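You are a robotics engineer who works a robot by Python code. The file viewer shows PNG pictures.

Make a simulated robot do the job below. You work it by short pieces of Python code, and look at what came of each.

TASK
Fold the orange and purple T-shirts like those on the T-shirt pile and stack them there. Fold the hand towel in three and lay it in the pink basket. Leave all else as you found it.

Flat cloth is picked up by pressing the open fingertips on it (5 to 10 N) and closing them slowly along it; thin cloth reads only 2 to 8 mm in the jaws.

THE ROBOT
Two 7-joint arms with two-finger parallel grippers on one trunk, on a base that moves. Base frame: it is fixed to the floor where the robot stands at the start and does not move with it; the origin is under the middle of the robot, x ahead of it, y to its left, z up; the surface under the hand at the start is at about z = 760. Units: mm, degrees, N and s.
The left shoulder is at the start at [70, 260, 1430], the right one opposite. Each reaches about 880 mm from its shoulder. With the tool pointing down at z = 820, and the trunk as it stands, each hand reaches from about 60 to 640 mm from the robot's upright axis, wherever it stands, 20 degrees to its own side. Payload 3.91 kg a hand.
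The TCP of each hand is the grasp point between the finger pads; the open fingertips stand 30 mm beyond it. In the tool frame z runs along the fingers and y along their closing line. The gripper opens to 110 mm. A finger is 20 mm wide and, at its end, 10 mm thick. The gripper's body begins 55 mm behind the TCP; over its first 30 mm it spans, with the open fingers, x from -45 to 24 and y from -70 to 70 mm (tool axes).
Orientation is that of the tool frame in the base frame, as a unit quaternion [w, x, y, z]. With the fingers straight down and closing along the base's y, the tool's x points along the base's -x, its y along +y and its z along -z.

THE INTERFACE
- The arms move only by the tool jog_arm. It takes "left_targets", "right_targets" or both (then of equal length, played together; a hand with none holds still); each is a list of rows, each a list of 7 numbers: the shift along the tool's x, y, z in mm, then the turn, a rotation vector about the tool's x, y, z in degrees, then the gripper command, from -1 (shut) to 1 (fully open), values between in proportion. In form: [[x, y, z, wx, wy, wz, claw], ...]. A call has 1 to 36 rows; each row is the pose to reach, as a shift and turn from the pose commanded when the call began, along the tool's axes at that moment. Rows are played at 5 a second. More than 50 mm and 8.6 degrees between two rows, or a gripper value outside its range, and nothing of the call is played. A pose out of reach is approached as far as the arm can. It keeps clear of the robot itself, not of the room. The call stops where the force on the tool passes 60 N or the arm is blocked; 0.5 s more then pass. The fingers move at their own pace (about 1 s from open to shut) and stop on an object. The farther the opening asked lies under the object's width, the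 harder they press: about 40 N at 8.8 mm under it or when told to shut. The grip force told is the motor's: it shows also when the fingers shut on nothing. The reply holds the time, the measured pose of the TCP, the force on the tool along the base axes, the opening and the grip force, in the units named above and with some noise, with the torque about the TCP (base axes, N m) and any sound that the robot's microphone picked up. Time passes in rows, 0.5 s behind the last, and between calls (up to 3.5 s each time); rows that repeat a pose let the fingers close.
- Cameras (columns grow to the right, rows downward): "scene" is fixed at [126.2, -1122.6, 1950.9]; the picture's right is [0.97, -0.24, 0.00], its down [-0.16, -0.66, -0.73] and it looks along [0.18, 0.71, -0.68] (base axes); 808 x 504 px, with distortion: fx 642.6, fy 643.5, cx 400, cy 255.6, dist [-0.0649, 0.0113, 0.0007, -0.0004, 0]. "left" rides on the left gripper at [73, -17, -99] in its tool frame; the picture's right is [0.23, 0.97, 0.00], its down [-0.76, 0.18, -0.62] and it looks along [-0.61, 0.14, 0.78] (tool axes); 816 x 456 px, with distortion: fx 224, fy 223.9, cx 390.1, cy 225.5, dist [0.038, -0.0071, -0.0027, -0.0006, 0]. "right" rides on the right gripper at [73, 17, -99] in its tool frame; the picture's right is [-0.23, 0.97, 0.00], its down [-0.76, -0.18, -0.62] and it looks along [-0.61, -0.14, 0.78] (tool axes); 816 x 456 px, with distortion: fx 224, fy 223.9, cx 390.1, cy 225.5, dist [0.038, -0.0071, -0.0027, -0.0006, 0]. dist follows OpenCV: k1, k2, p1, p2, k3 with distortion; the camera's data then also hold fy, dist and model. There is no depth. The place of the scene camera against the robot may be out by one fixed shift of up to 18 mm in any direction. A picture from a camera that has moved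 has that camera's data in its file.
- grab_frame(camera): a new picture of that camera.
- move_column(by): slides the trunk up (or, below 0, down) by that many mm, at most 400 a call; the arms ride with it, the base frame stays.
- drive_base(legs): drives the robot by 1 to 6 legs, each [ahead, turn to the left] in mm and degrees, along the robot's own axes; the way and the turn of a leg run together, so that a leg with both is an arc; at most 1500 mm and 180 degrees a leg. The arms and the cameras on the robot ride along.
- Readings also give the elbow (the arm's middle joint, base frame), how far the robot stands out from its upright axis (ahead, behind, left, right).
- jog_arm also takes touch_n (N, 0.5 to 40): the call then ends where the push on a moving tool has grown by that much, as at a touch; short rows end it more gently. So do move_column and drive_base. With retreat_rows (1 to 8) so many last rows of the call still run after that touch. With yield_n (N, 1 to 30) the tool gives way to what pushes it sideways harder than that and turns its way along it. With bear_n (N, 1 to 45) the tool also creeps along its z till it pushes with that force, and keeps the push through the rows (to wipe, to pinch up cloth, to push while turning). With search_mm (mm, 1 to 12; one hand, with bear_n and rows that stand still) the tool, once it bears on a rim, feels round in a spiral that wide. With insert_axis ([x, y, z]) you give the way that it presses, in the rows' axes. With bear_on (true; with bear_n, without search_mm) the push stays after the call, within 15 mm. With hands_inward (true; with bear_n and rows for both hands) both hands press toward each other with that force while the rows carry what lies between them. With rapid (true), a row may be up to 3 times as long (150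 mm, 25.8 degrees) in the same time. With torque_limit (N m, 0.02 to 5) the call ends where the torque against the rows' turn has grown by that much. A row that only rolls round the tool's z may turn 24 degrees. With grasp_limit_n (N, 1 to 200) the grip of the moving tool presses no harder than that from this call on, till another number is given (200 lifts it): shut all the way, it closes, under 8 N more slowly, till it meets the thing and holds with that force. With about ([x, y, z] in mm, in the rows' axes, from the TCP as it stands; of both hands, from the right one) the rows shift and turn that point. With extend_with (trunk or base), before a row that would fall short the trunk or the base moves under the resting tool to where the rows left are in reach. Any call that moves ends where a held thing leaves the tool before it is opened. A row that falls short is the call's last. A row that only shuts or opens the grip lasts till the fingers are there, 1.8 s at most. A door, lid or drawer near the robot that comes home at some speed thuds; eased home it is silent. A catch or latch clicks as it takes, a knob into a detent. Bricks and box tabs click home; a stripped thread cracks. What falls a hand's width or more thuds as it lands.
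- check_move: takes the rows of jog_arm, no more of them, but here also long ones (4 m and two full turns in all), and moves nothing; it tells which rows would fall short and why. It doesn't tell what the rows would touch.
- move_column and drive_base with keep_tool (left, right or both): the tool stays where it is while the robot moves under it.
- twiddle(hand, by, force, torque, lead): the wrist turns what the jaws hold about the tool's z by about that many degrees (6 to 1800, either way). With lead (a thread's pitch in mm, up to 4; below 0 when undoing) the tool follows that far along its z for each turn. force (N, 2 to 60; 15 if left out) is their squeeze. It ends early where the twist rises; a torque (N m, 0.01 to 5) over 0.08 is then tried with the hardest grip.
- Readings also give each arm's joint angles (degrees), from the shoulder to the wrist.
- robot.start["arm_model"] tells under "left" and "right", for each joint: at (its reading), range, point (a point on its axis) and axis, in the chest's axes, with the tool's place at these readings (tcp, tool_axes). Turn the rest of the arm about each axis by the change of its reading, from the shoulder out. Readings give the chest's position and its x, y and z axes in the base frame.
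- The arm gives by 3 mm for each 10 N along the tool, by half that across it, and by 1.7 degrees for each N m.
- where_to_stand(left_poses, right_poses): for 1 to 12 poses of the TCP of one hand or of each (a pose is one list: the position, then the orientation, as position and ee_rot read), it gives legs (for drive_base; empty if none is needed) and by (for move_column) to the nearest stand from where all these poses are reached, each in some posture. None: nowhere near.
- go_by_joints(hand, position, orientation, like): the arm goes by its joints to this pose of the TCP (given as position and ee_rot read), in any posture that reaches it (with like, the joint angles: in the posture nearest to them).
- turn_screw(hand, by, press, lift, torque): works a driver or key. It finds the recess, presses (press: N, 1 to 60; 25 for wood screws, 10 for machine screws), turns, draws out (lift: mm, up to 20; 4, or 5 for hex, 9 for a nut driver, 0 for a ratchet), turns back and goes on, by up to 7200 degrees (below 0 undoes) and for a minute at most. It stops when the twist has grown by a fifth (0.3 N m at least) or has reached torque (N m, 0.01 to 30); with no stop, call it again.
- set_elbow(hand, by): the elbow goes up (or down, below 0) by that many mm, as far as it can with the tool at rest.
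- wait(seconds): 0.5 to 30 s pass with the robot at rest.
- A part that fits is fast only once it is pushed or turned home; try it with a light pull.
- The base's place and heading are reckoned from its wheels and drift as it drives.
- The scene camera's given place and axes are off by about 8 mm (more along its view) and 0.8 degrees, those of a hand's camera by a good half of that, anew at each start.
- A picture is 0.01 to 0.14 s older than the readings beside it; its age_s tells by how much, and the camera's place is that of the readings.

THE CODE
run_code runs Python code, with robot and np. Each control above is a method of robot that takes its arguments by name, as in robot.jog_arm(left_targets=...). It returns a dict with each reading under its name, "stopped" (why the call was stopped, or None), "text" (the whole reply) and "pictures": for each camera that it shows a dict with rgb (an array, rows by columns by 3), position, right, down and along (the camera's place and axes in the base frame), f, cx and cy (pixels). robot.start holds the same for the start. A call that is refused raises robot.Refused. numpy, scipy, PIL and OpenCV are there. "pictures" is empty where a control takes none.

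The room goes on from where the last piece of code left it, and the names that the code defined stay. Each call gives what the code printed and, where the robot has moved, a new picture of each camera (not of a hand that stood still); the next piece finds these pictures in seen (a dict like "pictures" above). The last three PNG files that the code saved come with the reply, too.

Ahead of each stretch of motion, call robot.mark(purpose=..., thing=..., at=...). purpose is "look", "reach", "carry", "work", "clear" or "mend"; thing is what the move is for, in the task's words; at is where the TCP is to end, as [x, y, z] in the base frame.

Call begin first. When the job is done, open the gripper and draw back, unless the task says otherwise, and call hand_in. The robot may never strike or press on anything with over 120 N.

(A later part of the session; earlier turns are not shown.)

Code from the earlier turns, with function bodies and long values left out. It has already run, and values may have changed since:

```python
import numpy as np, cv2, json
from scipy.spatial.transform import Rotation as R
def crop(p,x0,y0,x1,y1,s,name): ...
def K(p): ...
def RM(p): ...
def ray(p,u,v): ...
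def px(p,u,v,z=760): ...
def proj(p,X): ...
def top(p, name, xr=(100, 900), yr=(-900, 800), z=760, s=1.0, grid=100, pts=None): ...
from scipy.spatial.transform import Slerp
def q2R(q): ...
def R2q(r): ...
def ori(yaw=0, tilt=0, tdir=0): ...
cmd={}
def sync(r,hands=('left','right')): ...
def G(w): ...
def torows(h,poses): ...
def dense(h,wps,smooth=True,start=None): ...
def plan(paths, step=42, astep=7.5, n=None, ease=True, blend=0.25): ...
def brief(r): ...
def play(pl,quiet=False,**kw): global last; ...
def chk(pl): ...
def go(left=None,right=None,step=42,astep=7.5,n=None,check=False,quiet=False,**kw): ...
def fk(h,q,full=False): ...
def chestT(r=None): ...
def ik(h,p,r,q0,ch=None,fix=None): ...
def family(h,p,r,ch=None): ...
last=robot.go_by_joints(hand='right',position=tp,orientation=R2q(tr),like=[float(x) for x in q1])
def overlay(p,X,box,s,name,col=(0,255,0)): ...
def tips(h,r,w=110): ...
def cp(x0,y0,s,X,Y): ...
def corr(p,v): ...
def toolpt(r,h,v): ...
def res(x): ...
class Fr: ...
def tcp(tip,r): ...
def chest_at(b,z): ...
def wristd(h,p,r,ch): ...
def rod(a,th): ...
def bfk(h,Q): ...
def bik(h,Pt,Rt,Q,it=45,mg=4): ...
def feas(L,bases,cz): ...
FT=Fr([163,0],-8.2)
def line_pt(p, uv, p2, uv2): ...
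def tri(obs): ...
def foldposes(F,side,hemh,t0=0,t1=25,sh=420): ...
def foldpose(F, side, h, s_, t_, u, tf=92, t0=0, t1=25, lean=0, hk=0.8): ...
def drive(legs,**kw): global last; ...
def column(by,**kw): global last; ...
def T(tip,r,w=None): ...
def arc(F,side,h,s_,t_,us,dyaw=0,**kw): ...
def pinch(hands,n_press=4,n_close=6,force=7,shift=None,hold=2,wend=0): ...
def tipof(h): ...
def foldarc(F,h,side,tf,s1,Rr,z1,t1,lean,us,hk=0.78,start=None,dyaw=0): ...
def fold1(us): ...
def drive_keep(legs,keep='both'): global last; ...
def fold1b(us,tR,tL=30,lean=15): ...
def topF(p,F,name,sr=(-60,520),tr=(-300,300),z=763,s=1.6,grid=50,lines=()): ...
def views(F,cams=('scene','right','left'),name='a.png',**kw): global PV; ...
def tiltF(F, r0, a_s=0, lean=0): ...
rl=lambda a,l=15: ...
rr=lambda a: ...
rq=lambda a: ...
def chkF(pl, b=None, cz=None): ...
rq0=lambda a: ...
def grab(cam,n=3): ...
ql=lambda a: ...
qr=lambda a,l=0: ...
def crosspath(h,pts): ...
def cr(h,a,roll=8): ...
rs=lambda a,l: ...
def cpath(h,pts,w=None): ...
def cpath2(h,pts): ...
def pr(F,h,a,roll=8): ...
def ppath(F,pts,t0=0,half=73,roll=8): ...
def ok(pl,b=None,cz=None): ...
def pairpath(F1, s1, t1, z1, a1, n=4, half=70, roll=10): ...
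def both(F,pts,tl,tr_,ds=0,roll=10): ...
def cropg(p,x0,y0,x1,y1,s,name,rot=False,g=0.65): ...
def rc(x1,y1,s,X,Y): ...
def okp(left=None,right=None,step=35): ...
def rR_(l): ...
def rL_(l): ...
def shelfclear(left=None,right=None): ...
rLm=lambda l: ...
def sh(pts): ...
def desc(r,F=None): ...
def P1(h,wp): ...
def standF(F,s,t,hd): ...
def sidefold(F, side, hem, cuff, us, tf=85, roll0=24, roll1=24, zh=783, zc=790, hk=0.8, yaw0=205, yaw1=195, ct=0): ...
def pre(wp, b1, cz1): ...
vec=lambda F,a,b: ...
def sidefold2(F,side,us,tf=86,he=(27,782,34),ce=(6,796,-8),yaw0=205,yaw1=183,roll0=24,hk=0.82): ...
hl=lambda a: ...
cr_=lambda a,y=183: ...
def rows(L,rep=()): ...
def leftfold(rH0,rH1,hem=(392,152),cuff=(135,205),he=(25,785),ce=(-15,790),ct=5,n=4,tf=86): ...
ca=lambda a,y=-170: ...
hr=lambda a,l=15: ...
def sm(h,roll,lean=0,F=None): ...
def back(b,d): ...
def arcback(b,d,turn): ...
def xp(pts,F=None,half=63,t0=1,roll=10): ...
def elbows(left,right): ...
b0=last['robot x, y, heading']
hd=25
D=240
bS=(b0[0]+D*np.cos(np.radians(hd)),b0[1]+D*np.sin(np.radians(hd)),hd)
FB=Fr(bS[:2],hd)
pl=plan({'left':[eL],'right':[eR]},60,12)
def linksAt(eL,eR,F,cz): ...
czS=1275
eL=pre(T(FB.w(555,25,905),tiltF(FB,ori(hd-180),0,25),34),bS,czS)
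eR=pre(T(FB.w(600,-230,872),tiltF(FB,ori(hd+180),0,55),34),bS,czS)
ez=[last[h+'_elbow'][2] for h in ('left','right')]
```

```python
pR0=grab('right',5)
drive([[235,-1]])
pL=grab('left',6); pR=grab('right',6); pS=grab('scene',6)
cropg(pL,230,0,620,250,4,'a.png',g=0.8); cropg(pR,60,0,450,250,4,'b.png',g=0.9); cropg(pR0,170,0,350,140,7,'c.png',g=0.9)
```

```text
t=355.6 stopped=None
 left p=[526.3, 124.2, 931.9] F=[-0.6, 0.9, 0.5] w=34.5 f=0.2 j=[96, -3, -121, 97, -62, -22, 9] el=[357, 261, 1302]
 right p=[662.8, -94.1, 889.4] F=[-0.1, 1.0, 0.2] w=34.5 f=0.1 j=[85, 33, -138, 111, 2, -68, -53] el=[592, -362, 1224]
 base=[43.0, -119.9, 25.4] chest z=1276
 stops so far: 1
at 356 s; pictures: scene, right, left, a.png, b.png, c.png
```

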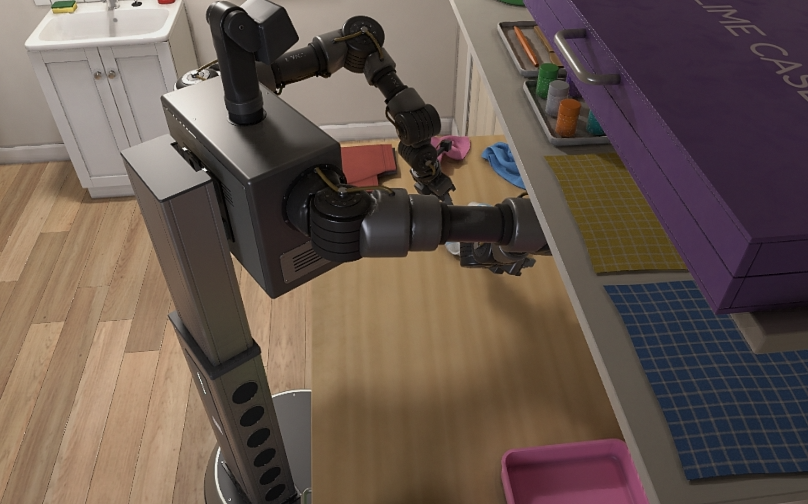

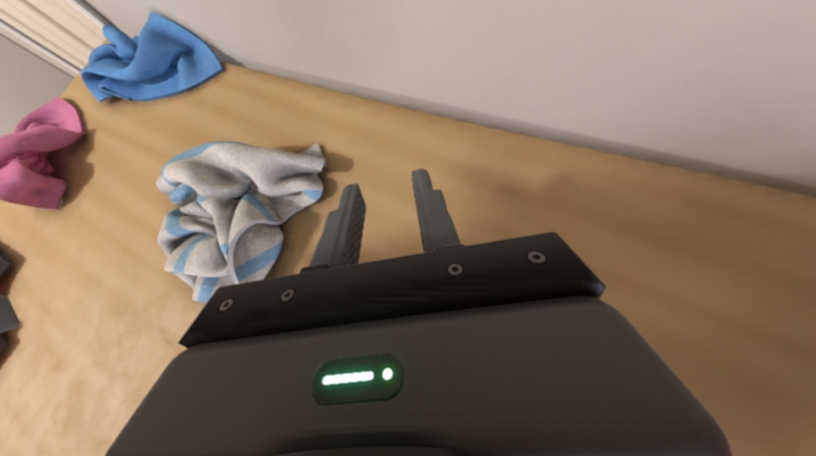

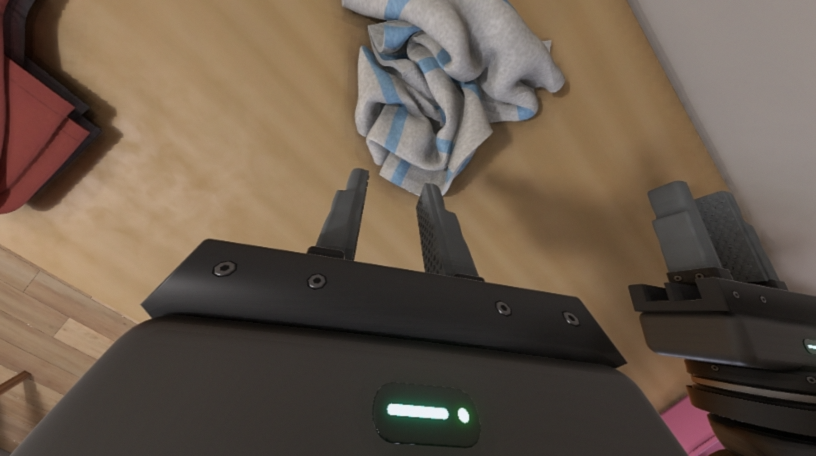

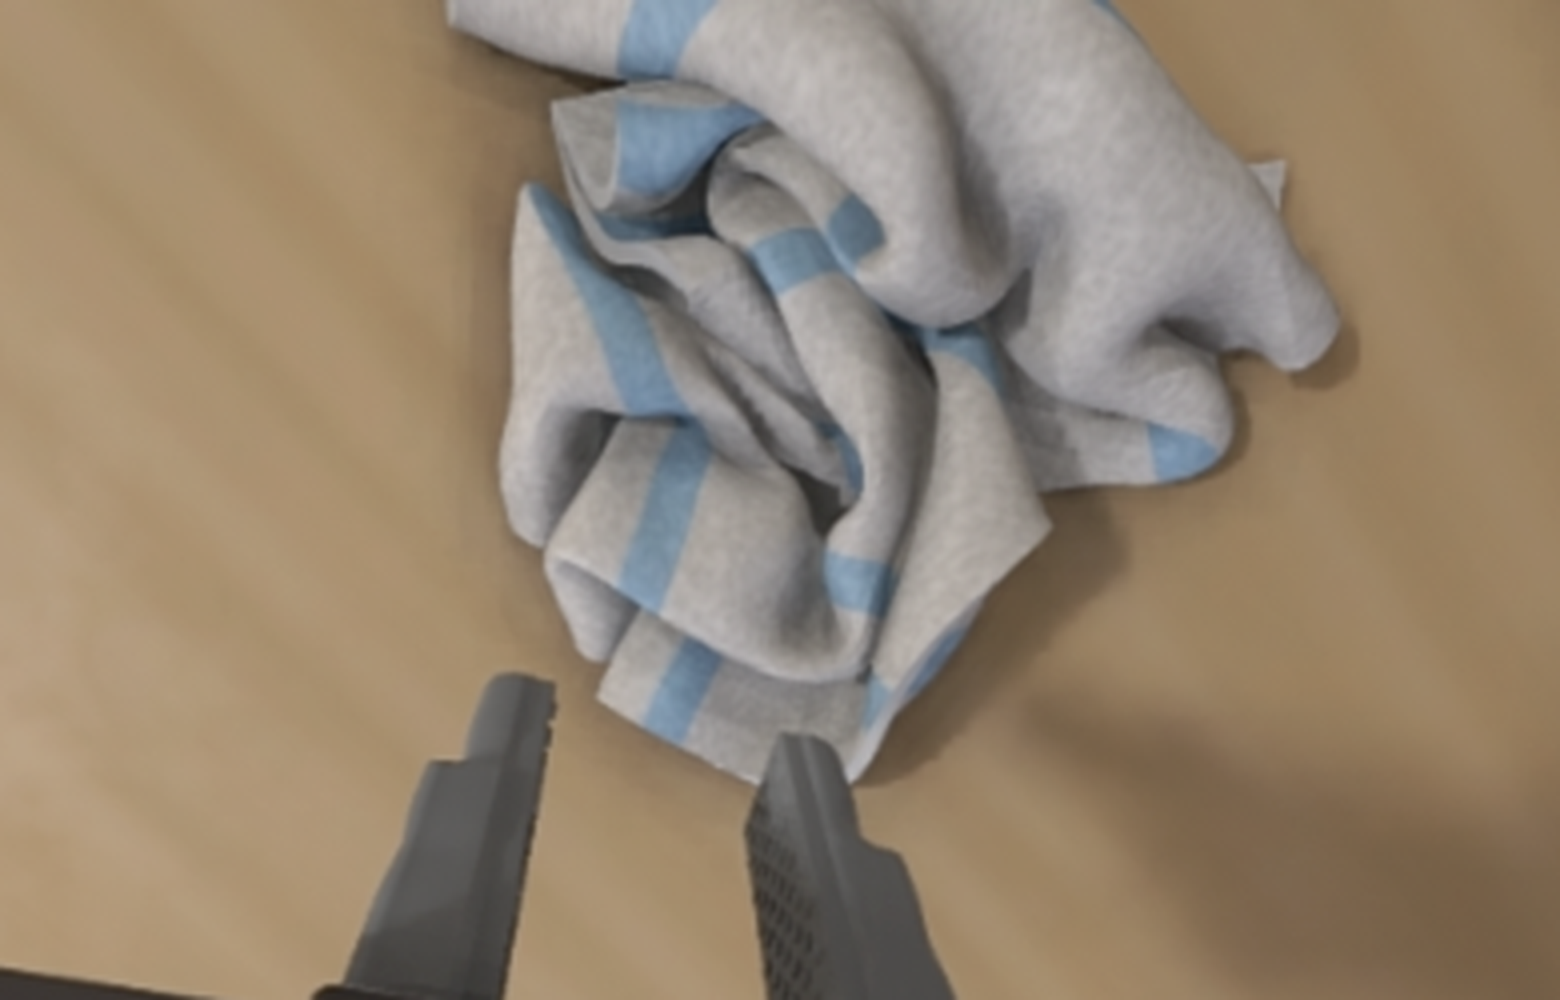

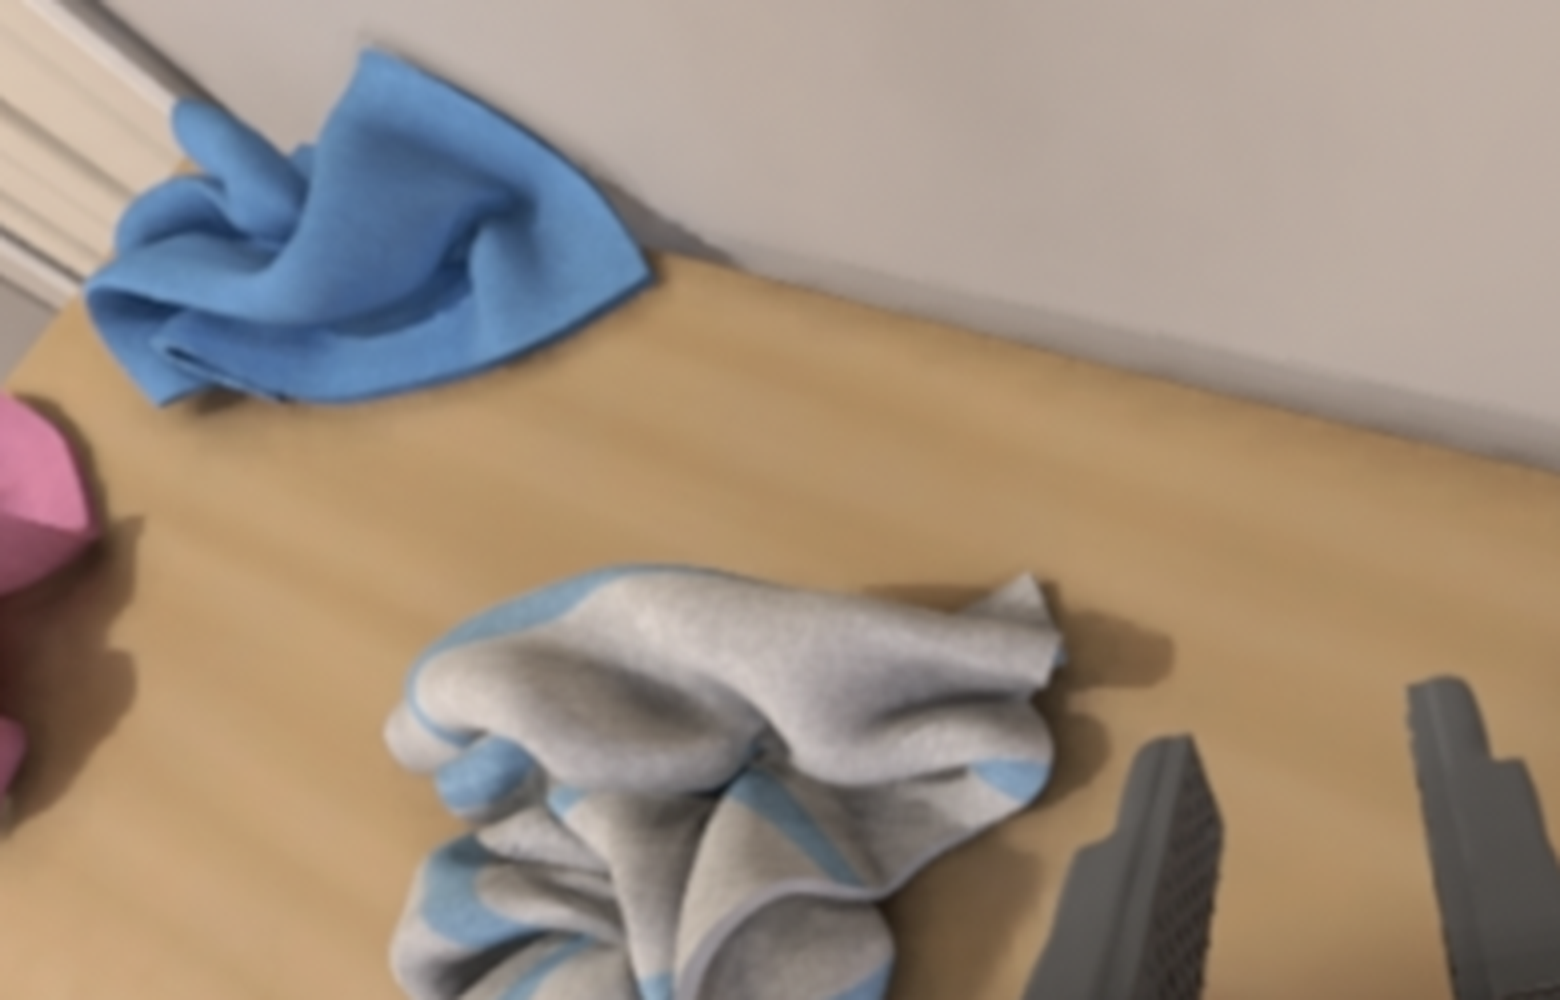

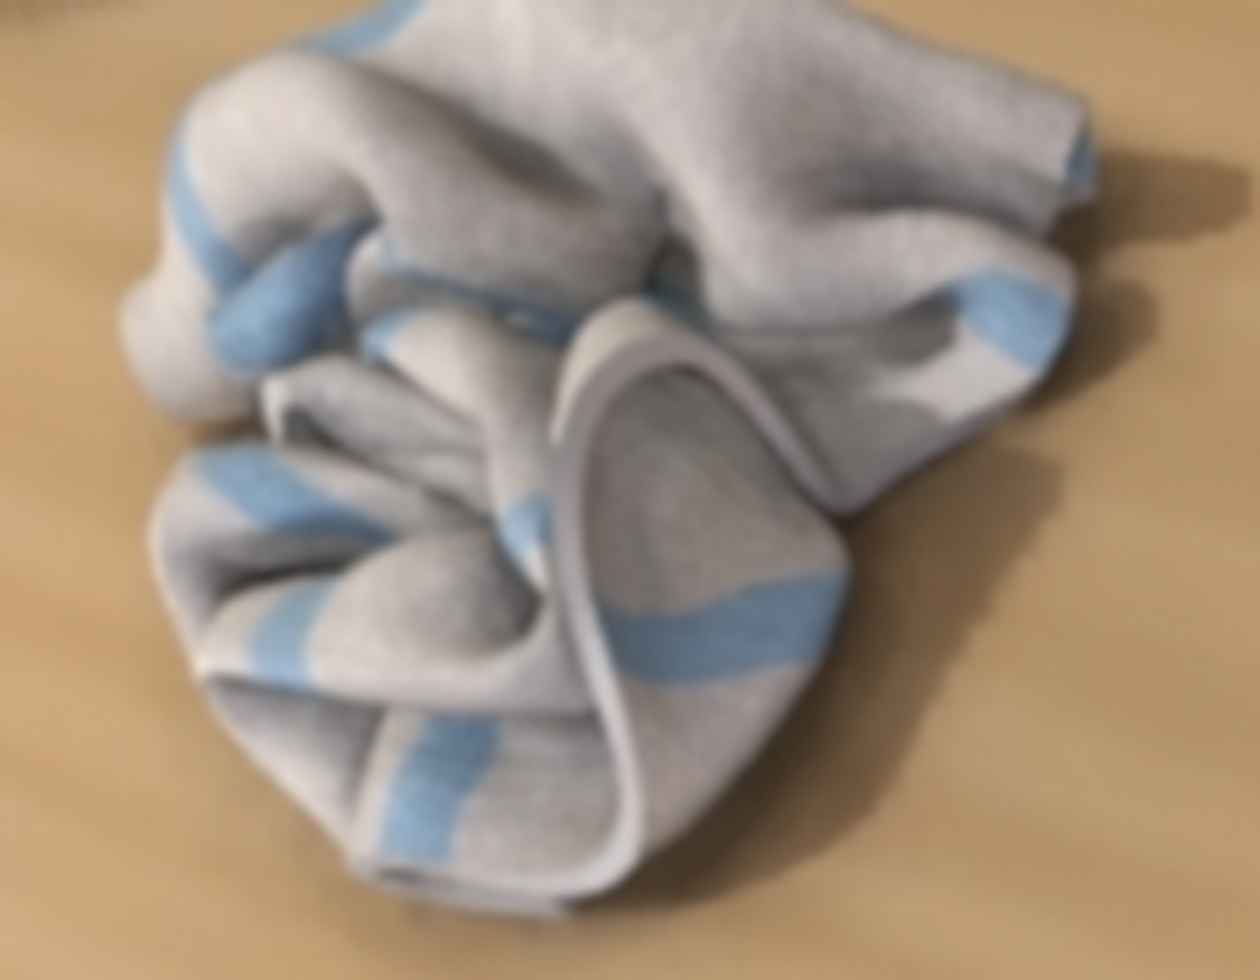

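```python
b0=last['robot x, y, heading']; FB=Fr(b0[:2],b0[2])
def show(nm,obs):
    X,e=tri(obs); print(nm,X.round(),'robot',FB.l(X).round(),np.round(e,1)); return X
C1=show('C1',[(pL,cp(230,0,4,1284,160)),(pR,cp(60,0,4,1031,574))])
show('lobe tip',[(pL,cp(230,0,4,1315,355)),(pR,cp(60,0,4,1052,665))])
show('pt555',[(pL,cp(230,0,4,553,101)),(pR,cp(60,0,4,440,775))])
show('farlobe',[(pL,cp(230,0,4,450,15)),(pR,cp(60,0,4,388,735))])
show('near fold',[(pL,cp(230,0,4,598,695)),(pR0,cp(170,0,7,352,862))])
cropg(pR,280,130,350,200,14,'a.png',g=0.9); cropg(pL,510,20,580,105,12,'b.png',g=0.8); cropg(pL,330,0,440,75,11,'c.png',g=0.7)
```

```text
C1 [771.  66. 761.] robot [ 738. -145.] [0.4 0.2]
lobe tip [731.  30. 782.] robot [ 686. -159.] [0.4 0.3]
pt555 [649. 228. 780.] robot [696.  55.] [2.8 1.7]
farlobe [653. 260. 775.] robot [714.  82.] [9.5 5.2]
near fold [541. 135. 770.] robot [559.  16.] [1.2 1. ]
at 356 s; pictures: a.png, b.png, c.png
```

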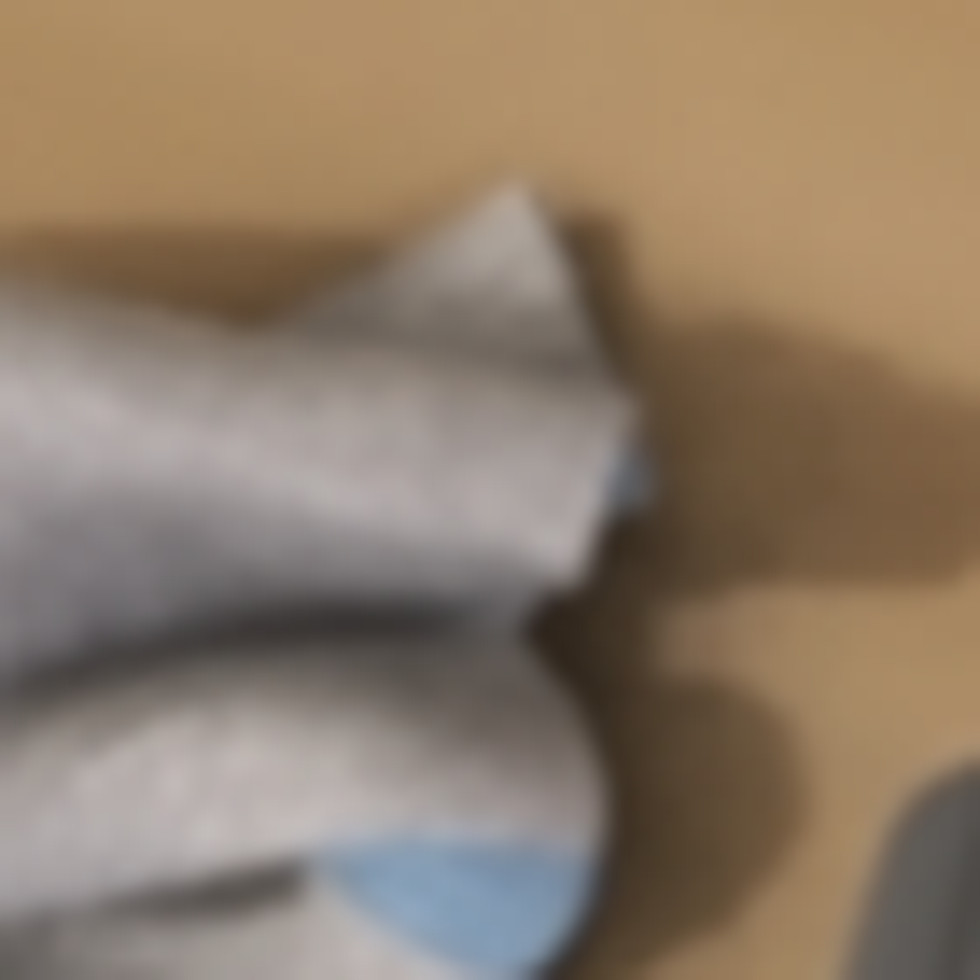

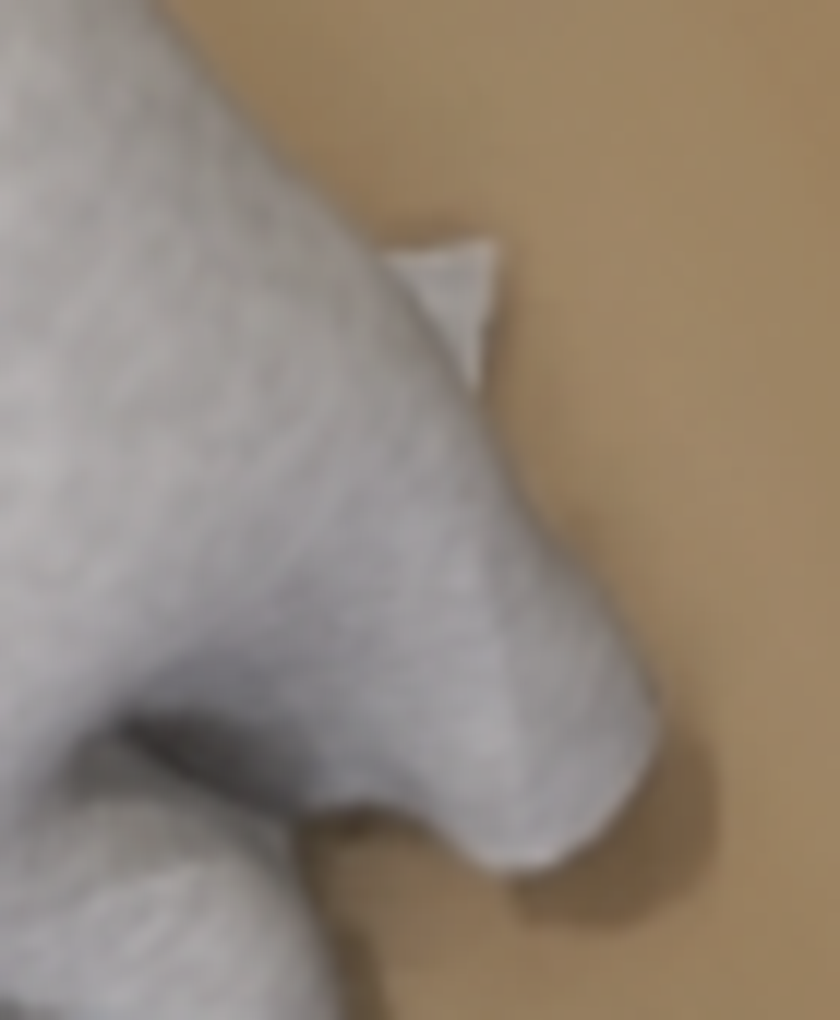

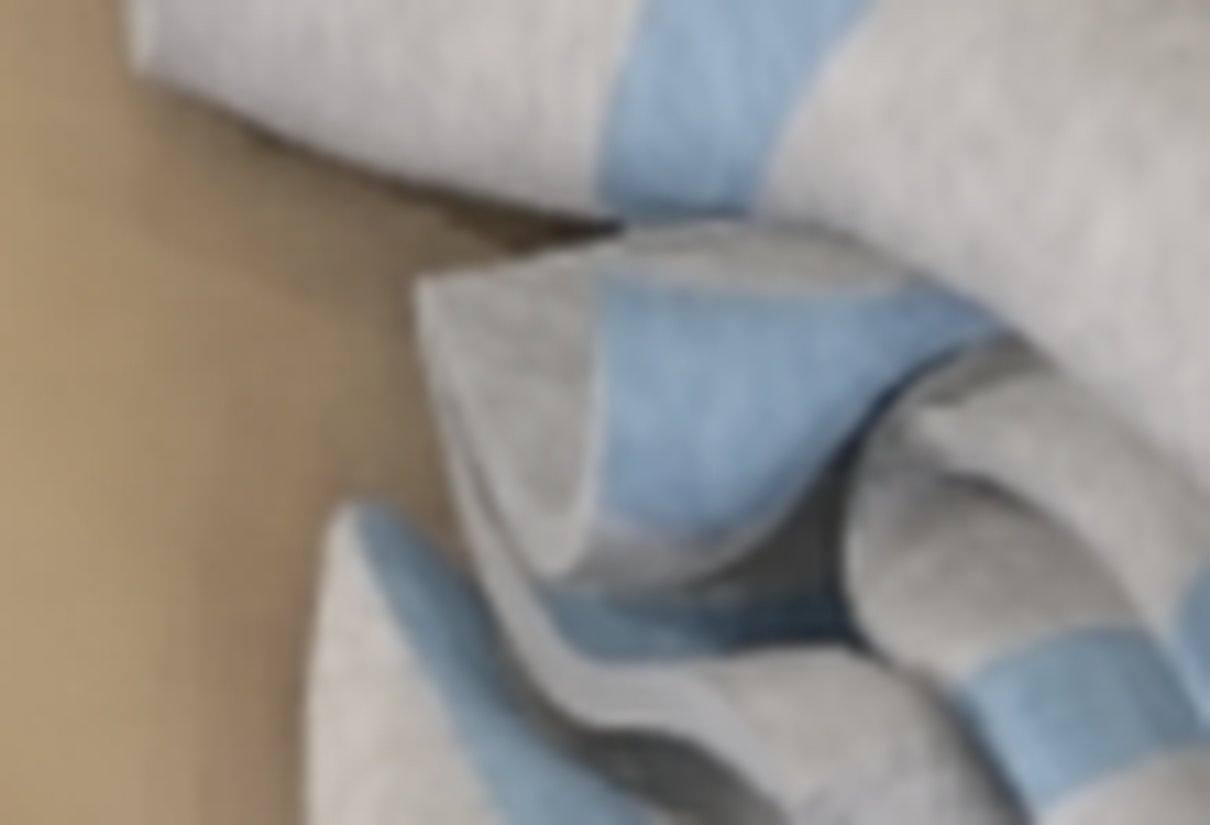

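```python
for nm,uv in [('corner',(495,240)),('short',(385,255)),('long',(478,395))]:
    print(nm,px(pL,*cp(510,20,12,*uv),763).round(1))
for nm,uv in [('corner',(517,178)),('short',(280,325)),('long',(612,385))]:
    print(nm,px(pR,*cp(280,130,14,*uv),763).round(1))
def fwd(b,d,turn=0):
    a=np.radians(b[2]+turn/2); return (b[0]+d*np.cos(a),b[1]+d*np.sin(a),b[2]+turn)
for d in (0,40,70):
    o=[]
    for cl in (-10,10):   # closing line direction
        for l in (15,30,40):
            rr_=ori(cl+90,l,cl+90)
            W=[T([700,-40,860],Slerp([0,1],R.concatenate([cmd['right'][1],rr_]))(0.5),26),T([765,60,820],rr_,26),T([768,66,765],rr_,26)]
            o.append('%d/%d:%s'%(cl,l,ok({'right':W},fwd(b0,d),None)))
    print(d,o)
```

```text
corner [770.1  66.3 763. ]
short [762.8  73.8 763. ]
long [761.1  58.3 763. ]
corner [770.8  65.5 763. ]
short [751.3  84.  763. ]
long [751.7  47.7 763. ]
0 ['-10/15:R:3', '-10/30:ok', '-10/40:ok', '10/15:R:3', '10/30:R:3', '10/40:R:3']
40 ['-10/15:ok', '-10/30:ok', '-10/40:ok', '10/15:ok', '10/30:ok', '10/40:ok']
70 ['-10/15:ok', '-10/30:ok', '-10/40:ok', '10/15:ok', '10/30:ok', '10/40:ok']
at 356 s; pictures: scene
```

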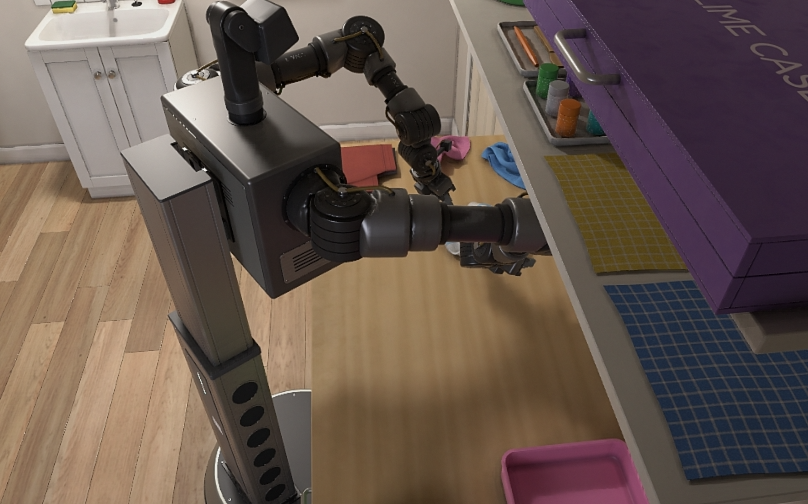

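```python
rC=ori(82,30,82)
sl=Slerp([0,1],R.concatenate([cmd['right'][1],rC]))
W=[T([720,-40,865],sl(0.5),28),T([760,30,845],sl(0.9),25),T([766,52,815],rC,25)]
print(okp(right=W),shelfclear(right=W),okp(right=W+[T([765,68,767],rC,25)]))
```

```text
ok {'right': 112} ok
at 356 s; pictures: scene
```

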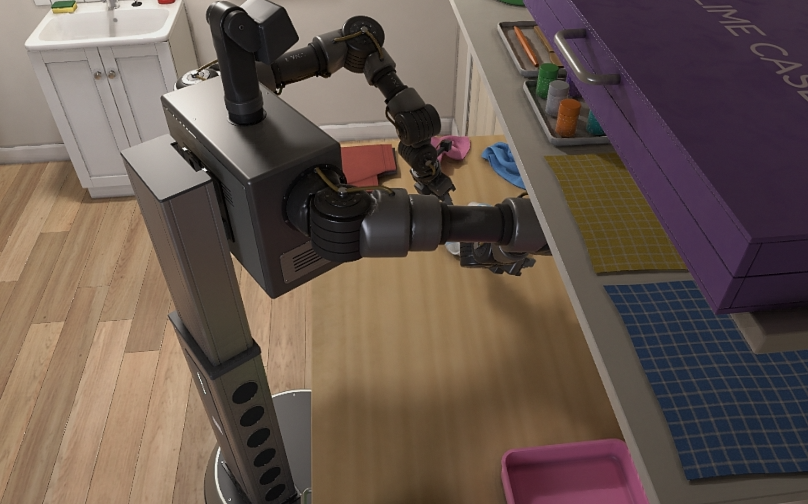

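```python
robot.mark(purpose='reach',thing='hand towel corner',at=tcp([765,68,763],rC).round().tolist())
go(right=W,step=42,astep=8.3)
pR=grab('right',5); cropg(pR,230,40,560,280,4,'a.png',g=0.8)
print(proj(pR,np.array([[770.5,66,763]])))
```

```text
t=360.1 stopped=None
 left p=[525.6, 122.5, 931.2] F=[-0.4, 0.5, 0.7] w=34.5 f=0.0 j=[96, -3, -121, 97, -62, -22, 9] el=[357, 259, 1302]
 right p=[762.0, 39.9, 841.3] F=[0.8, 0.6, -0.7] w=25.0 f=0.1 j=[66, 8, -59, 20, -58, -6, 28] el=[547, -203, 1140]
 base=[42.9, -120.0, 25.4] chest z=1276
 right joints allow a turn about the tool's z of: [360.0, -270.0] | stops so far: 1
[[377.49086624 140.87737908]]
at 360 s; pictures: scene, right, a.png
```

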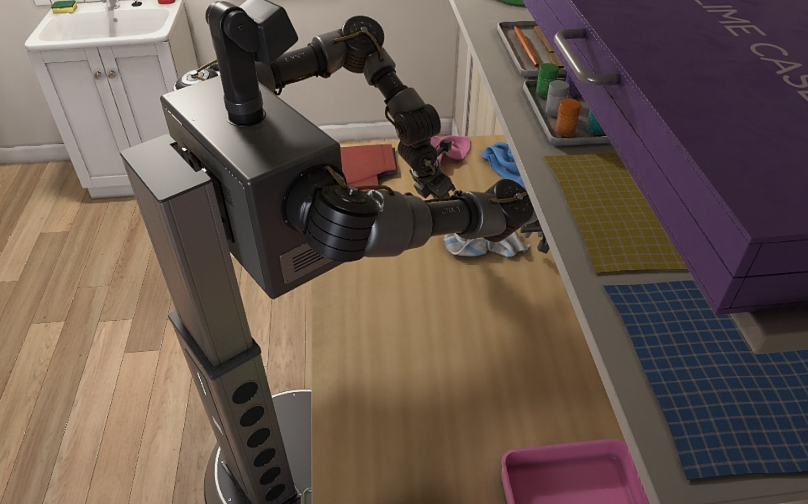

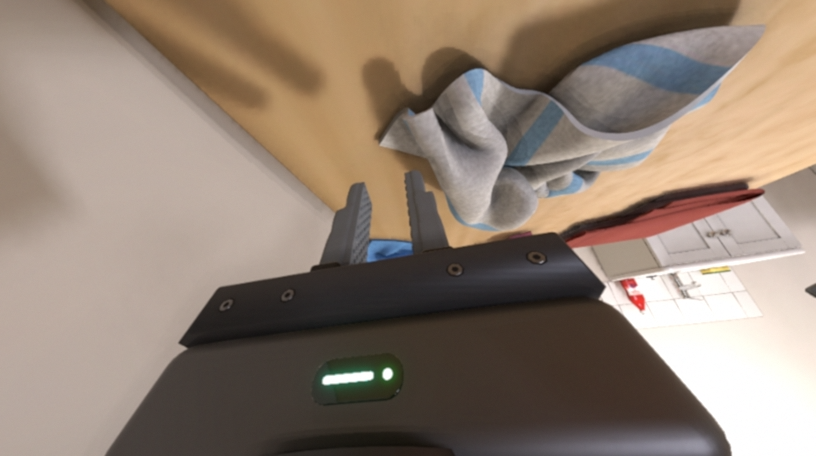

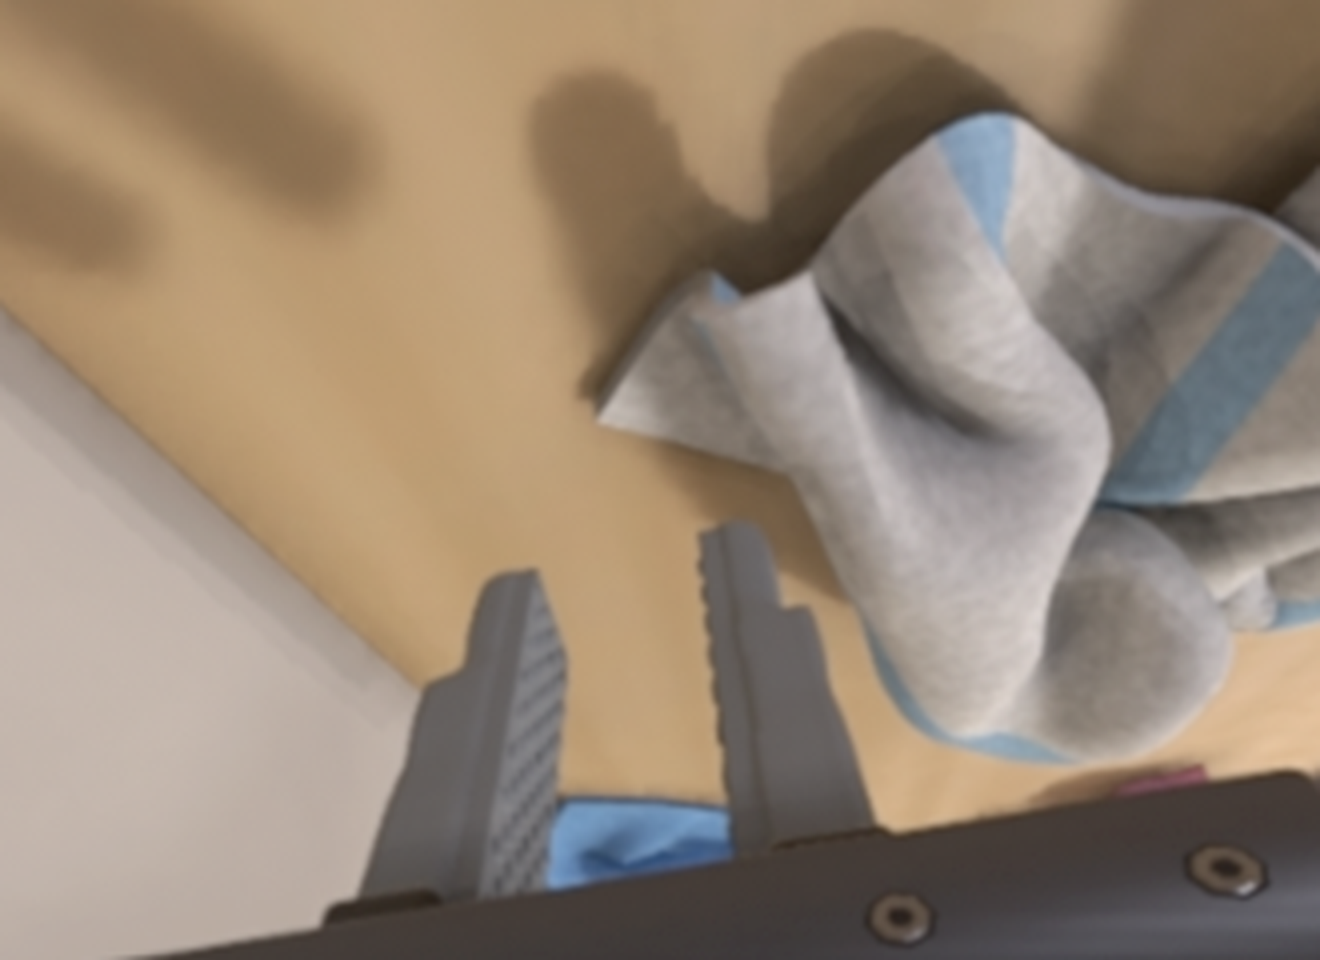

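```python
X=show('C1',[(pL,cp(230,0,4,1284,160)),(pR,cp(230,40,4,600,420))])
W=[T([X[0]-3,66,790],rC,28),T([X[0]-6,71,770],rC,28)]
print(okp(right=W))
go(right=W,step=20,quiet=True)
pinch(['right'],n_press=3,n_close=5,force=6,shift={'right':np.array([-0.99,0.14,0])*11})
print(tipof('right'))
pR=grab('right',5); cropg(pR,230,40,560,280,4,'a.png',g=0.8)
```

```text
C1 [769.  67. 766.] robot [ 736. -142.] [1.2 1.1]
ok
t=363.5 stopped=None
 left p=[525.1, 122.0, 931.5] F=[-0.1, 0.1, 0.5] w=34.5 f=0.1 j=[96, -3, -121, 96, -62, -22, 9] el=[357, 259, 1302]
 right p=[752.6, 63.4, 793.8] F=[1.2, 0.1, 6.4] w=2.5 f=40.0 j=[68, 0, -112, 14, -34, 30, 66] el=[522, -156, 1122]
 base=[42.9, -120.0, 25.4] chest z=1276
 right joints allow a turn about the tool's z of: [100.0, -270.0] | stops so far: 1
[754.68759651  78.25402103 767.81923789]
at 364 s; pictures: scene, right, a.png
```

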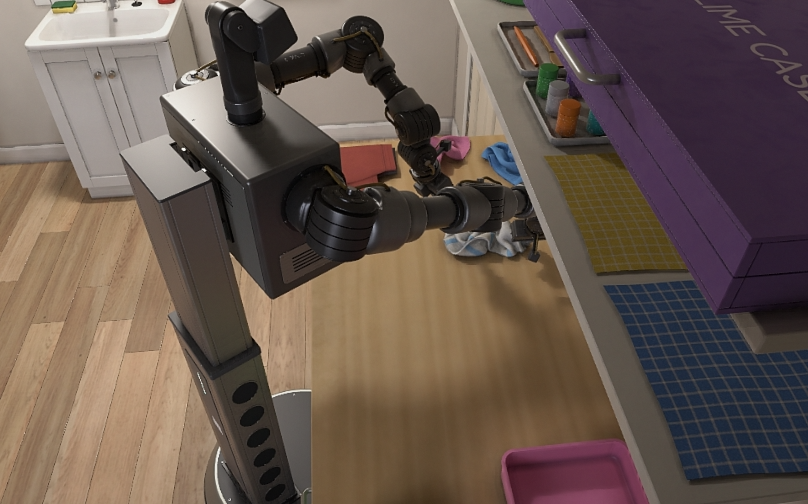

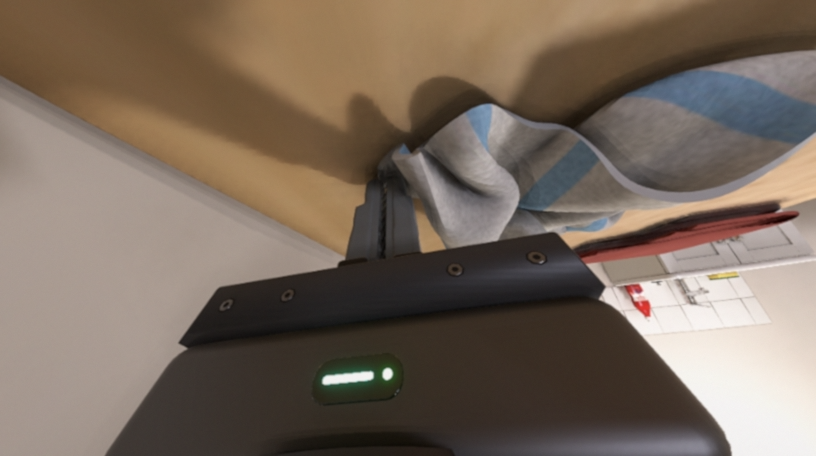

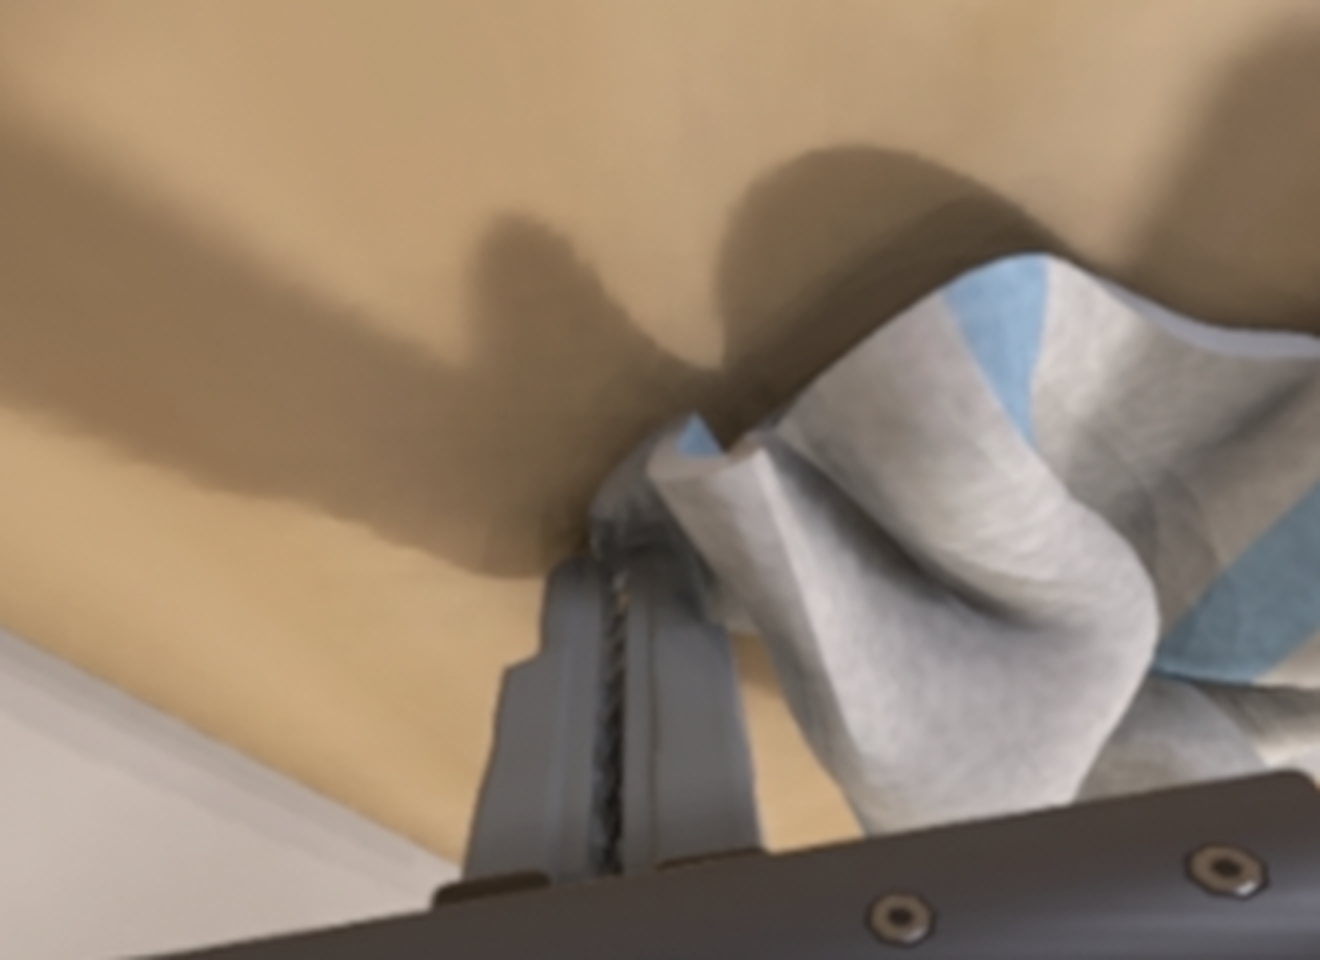

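```python
hd=last['robot x, y, heading'][2]
rT=lambda l,d=25,F=None: ori((F or FB).a+90+d,l,(F or FB).a+d)
W=[T([748,62,800],rC),T([715,25,860],Slerp([0,1],R.concatenate([rC,rT(42)]))(0.4)),T(FB.w(600,-170,935),rT(42))]
print(okp(right=W),shelfclear(right=W))
```

```text
ok {'right': 51}
at 364 s; pictures: scene
```

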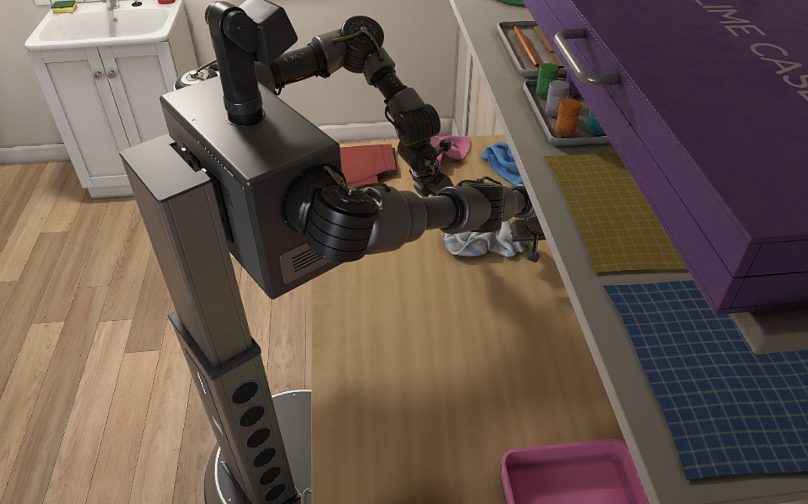

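```python
W=[T([748,62,800],rC),T([715,25,850],Slerp([0,1],R.concatenate([rC,rT(45)]))(0.4)),T(FB.w(605,-170,905),rT(45))]
robot.mark(purpose='work',thing='hand towel: lift by a corner',at=W[-1][0].round().tolist())
go(right=W,step=32,astep=7)
```

```text
t=366.5 stopped=None
 left p=[525.7, 122.3, 931.2] F=[-0.3, 0.5, 0.1] w=34.5 f=0.0 j=[96, -3, -121, 96, -62, -22, 9] el=[357, 259, 1302]
 right p=[647.1, -32.7, 920.2] F=[0.4, -0.6, 0.4] w=2.5 f=40.5 j=[70, 42, -96, 109, -29, -42, 15] el=[573, -418, 1168]
 base=[42.9, -120.0, 25.4] chest z=1277
 right joints allow a turn about the tool's z of: [220.0, -200.0] | stops so far: 1
at 366 s; pictures: scene, right
```

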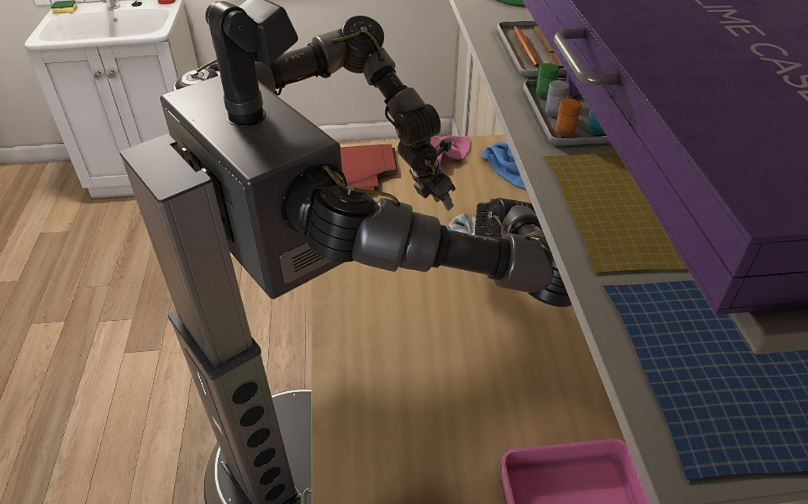

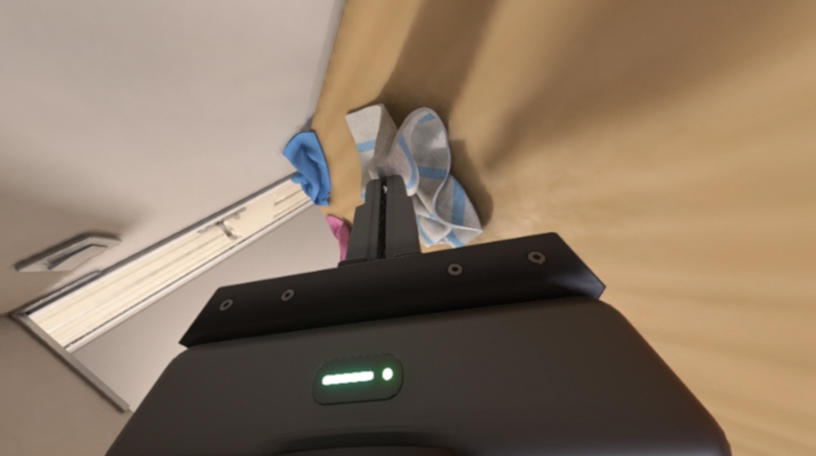

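```python
pL=grab('left',5); pR=grab('right',5)
cropg(pL,300,0,816,300,3,'a.png',g=0.8); cropg(pR,320,80,500,260,6,'b.png',g=0.8)
```

```text
at 367 s; pictures: a.png, b.png
```

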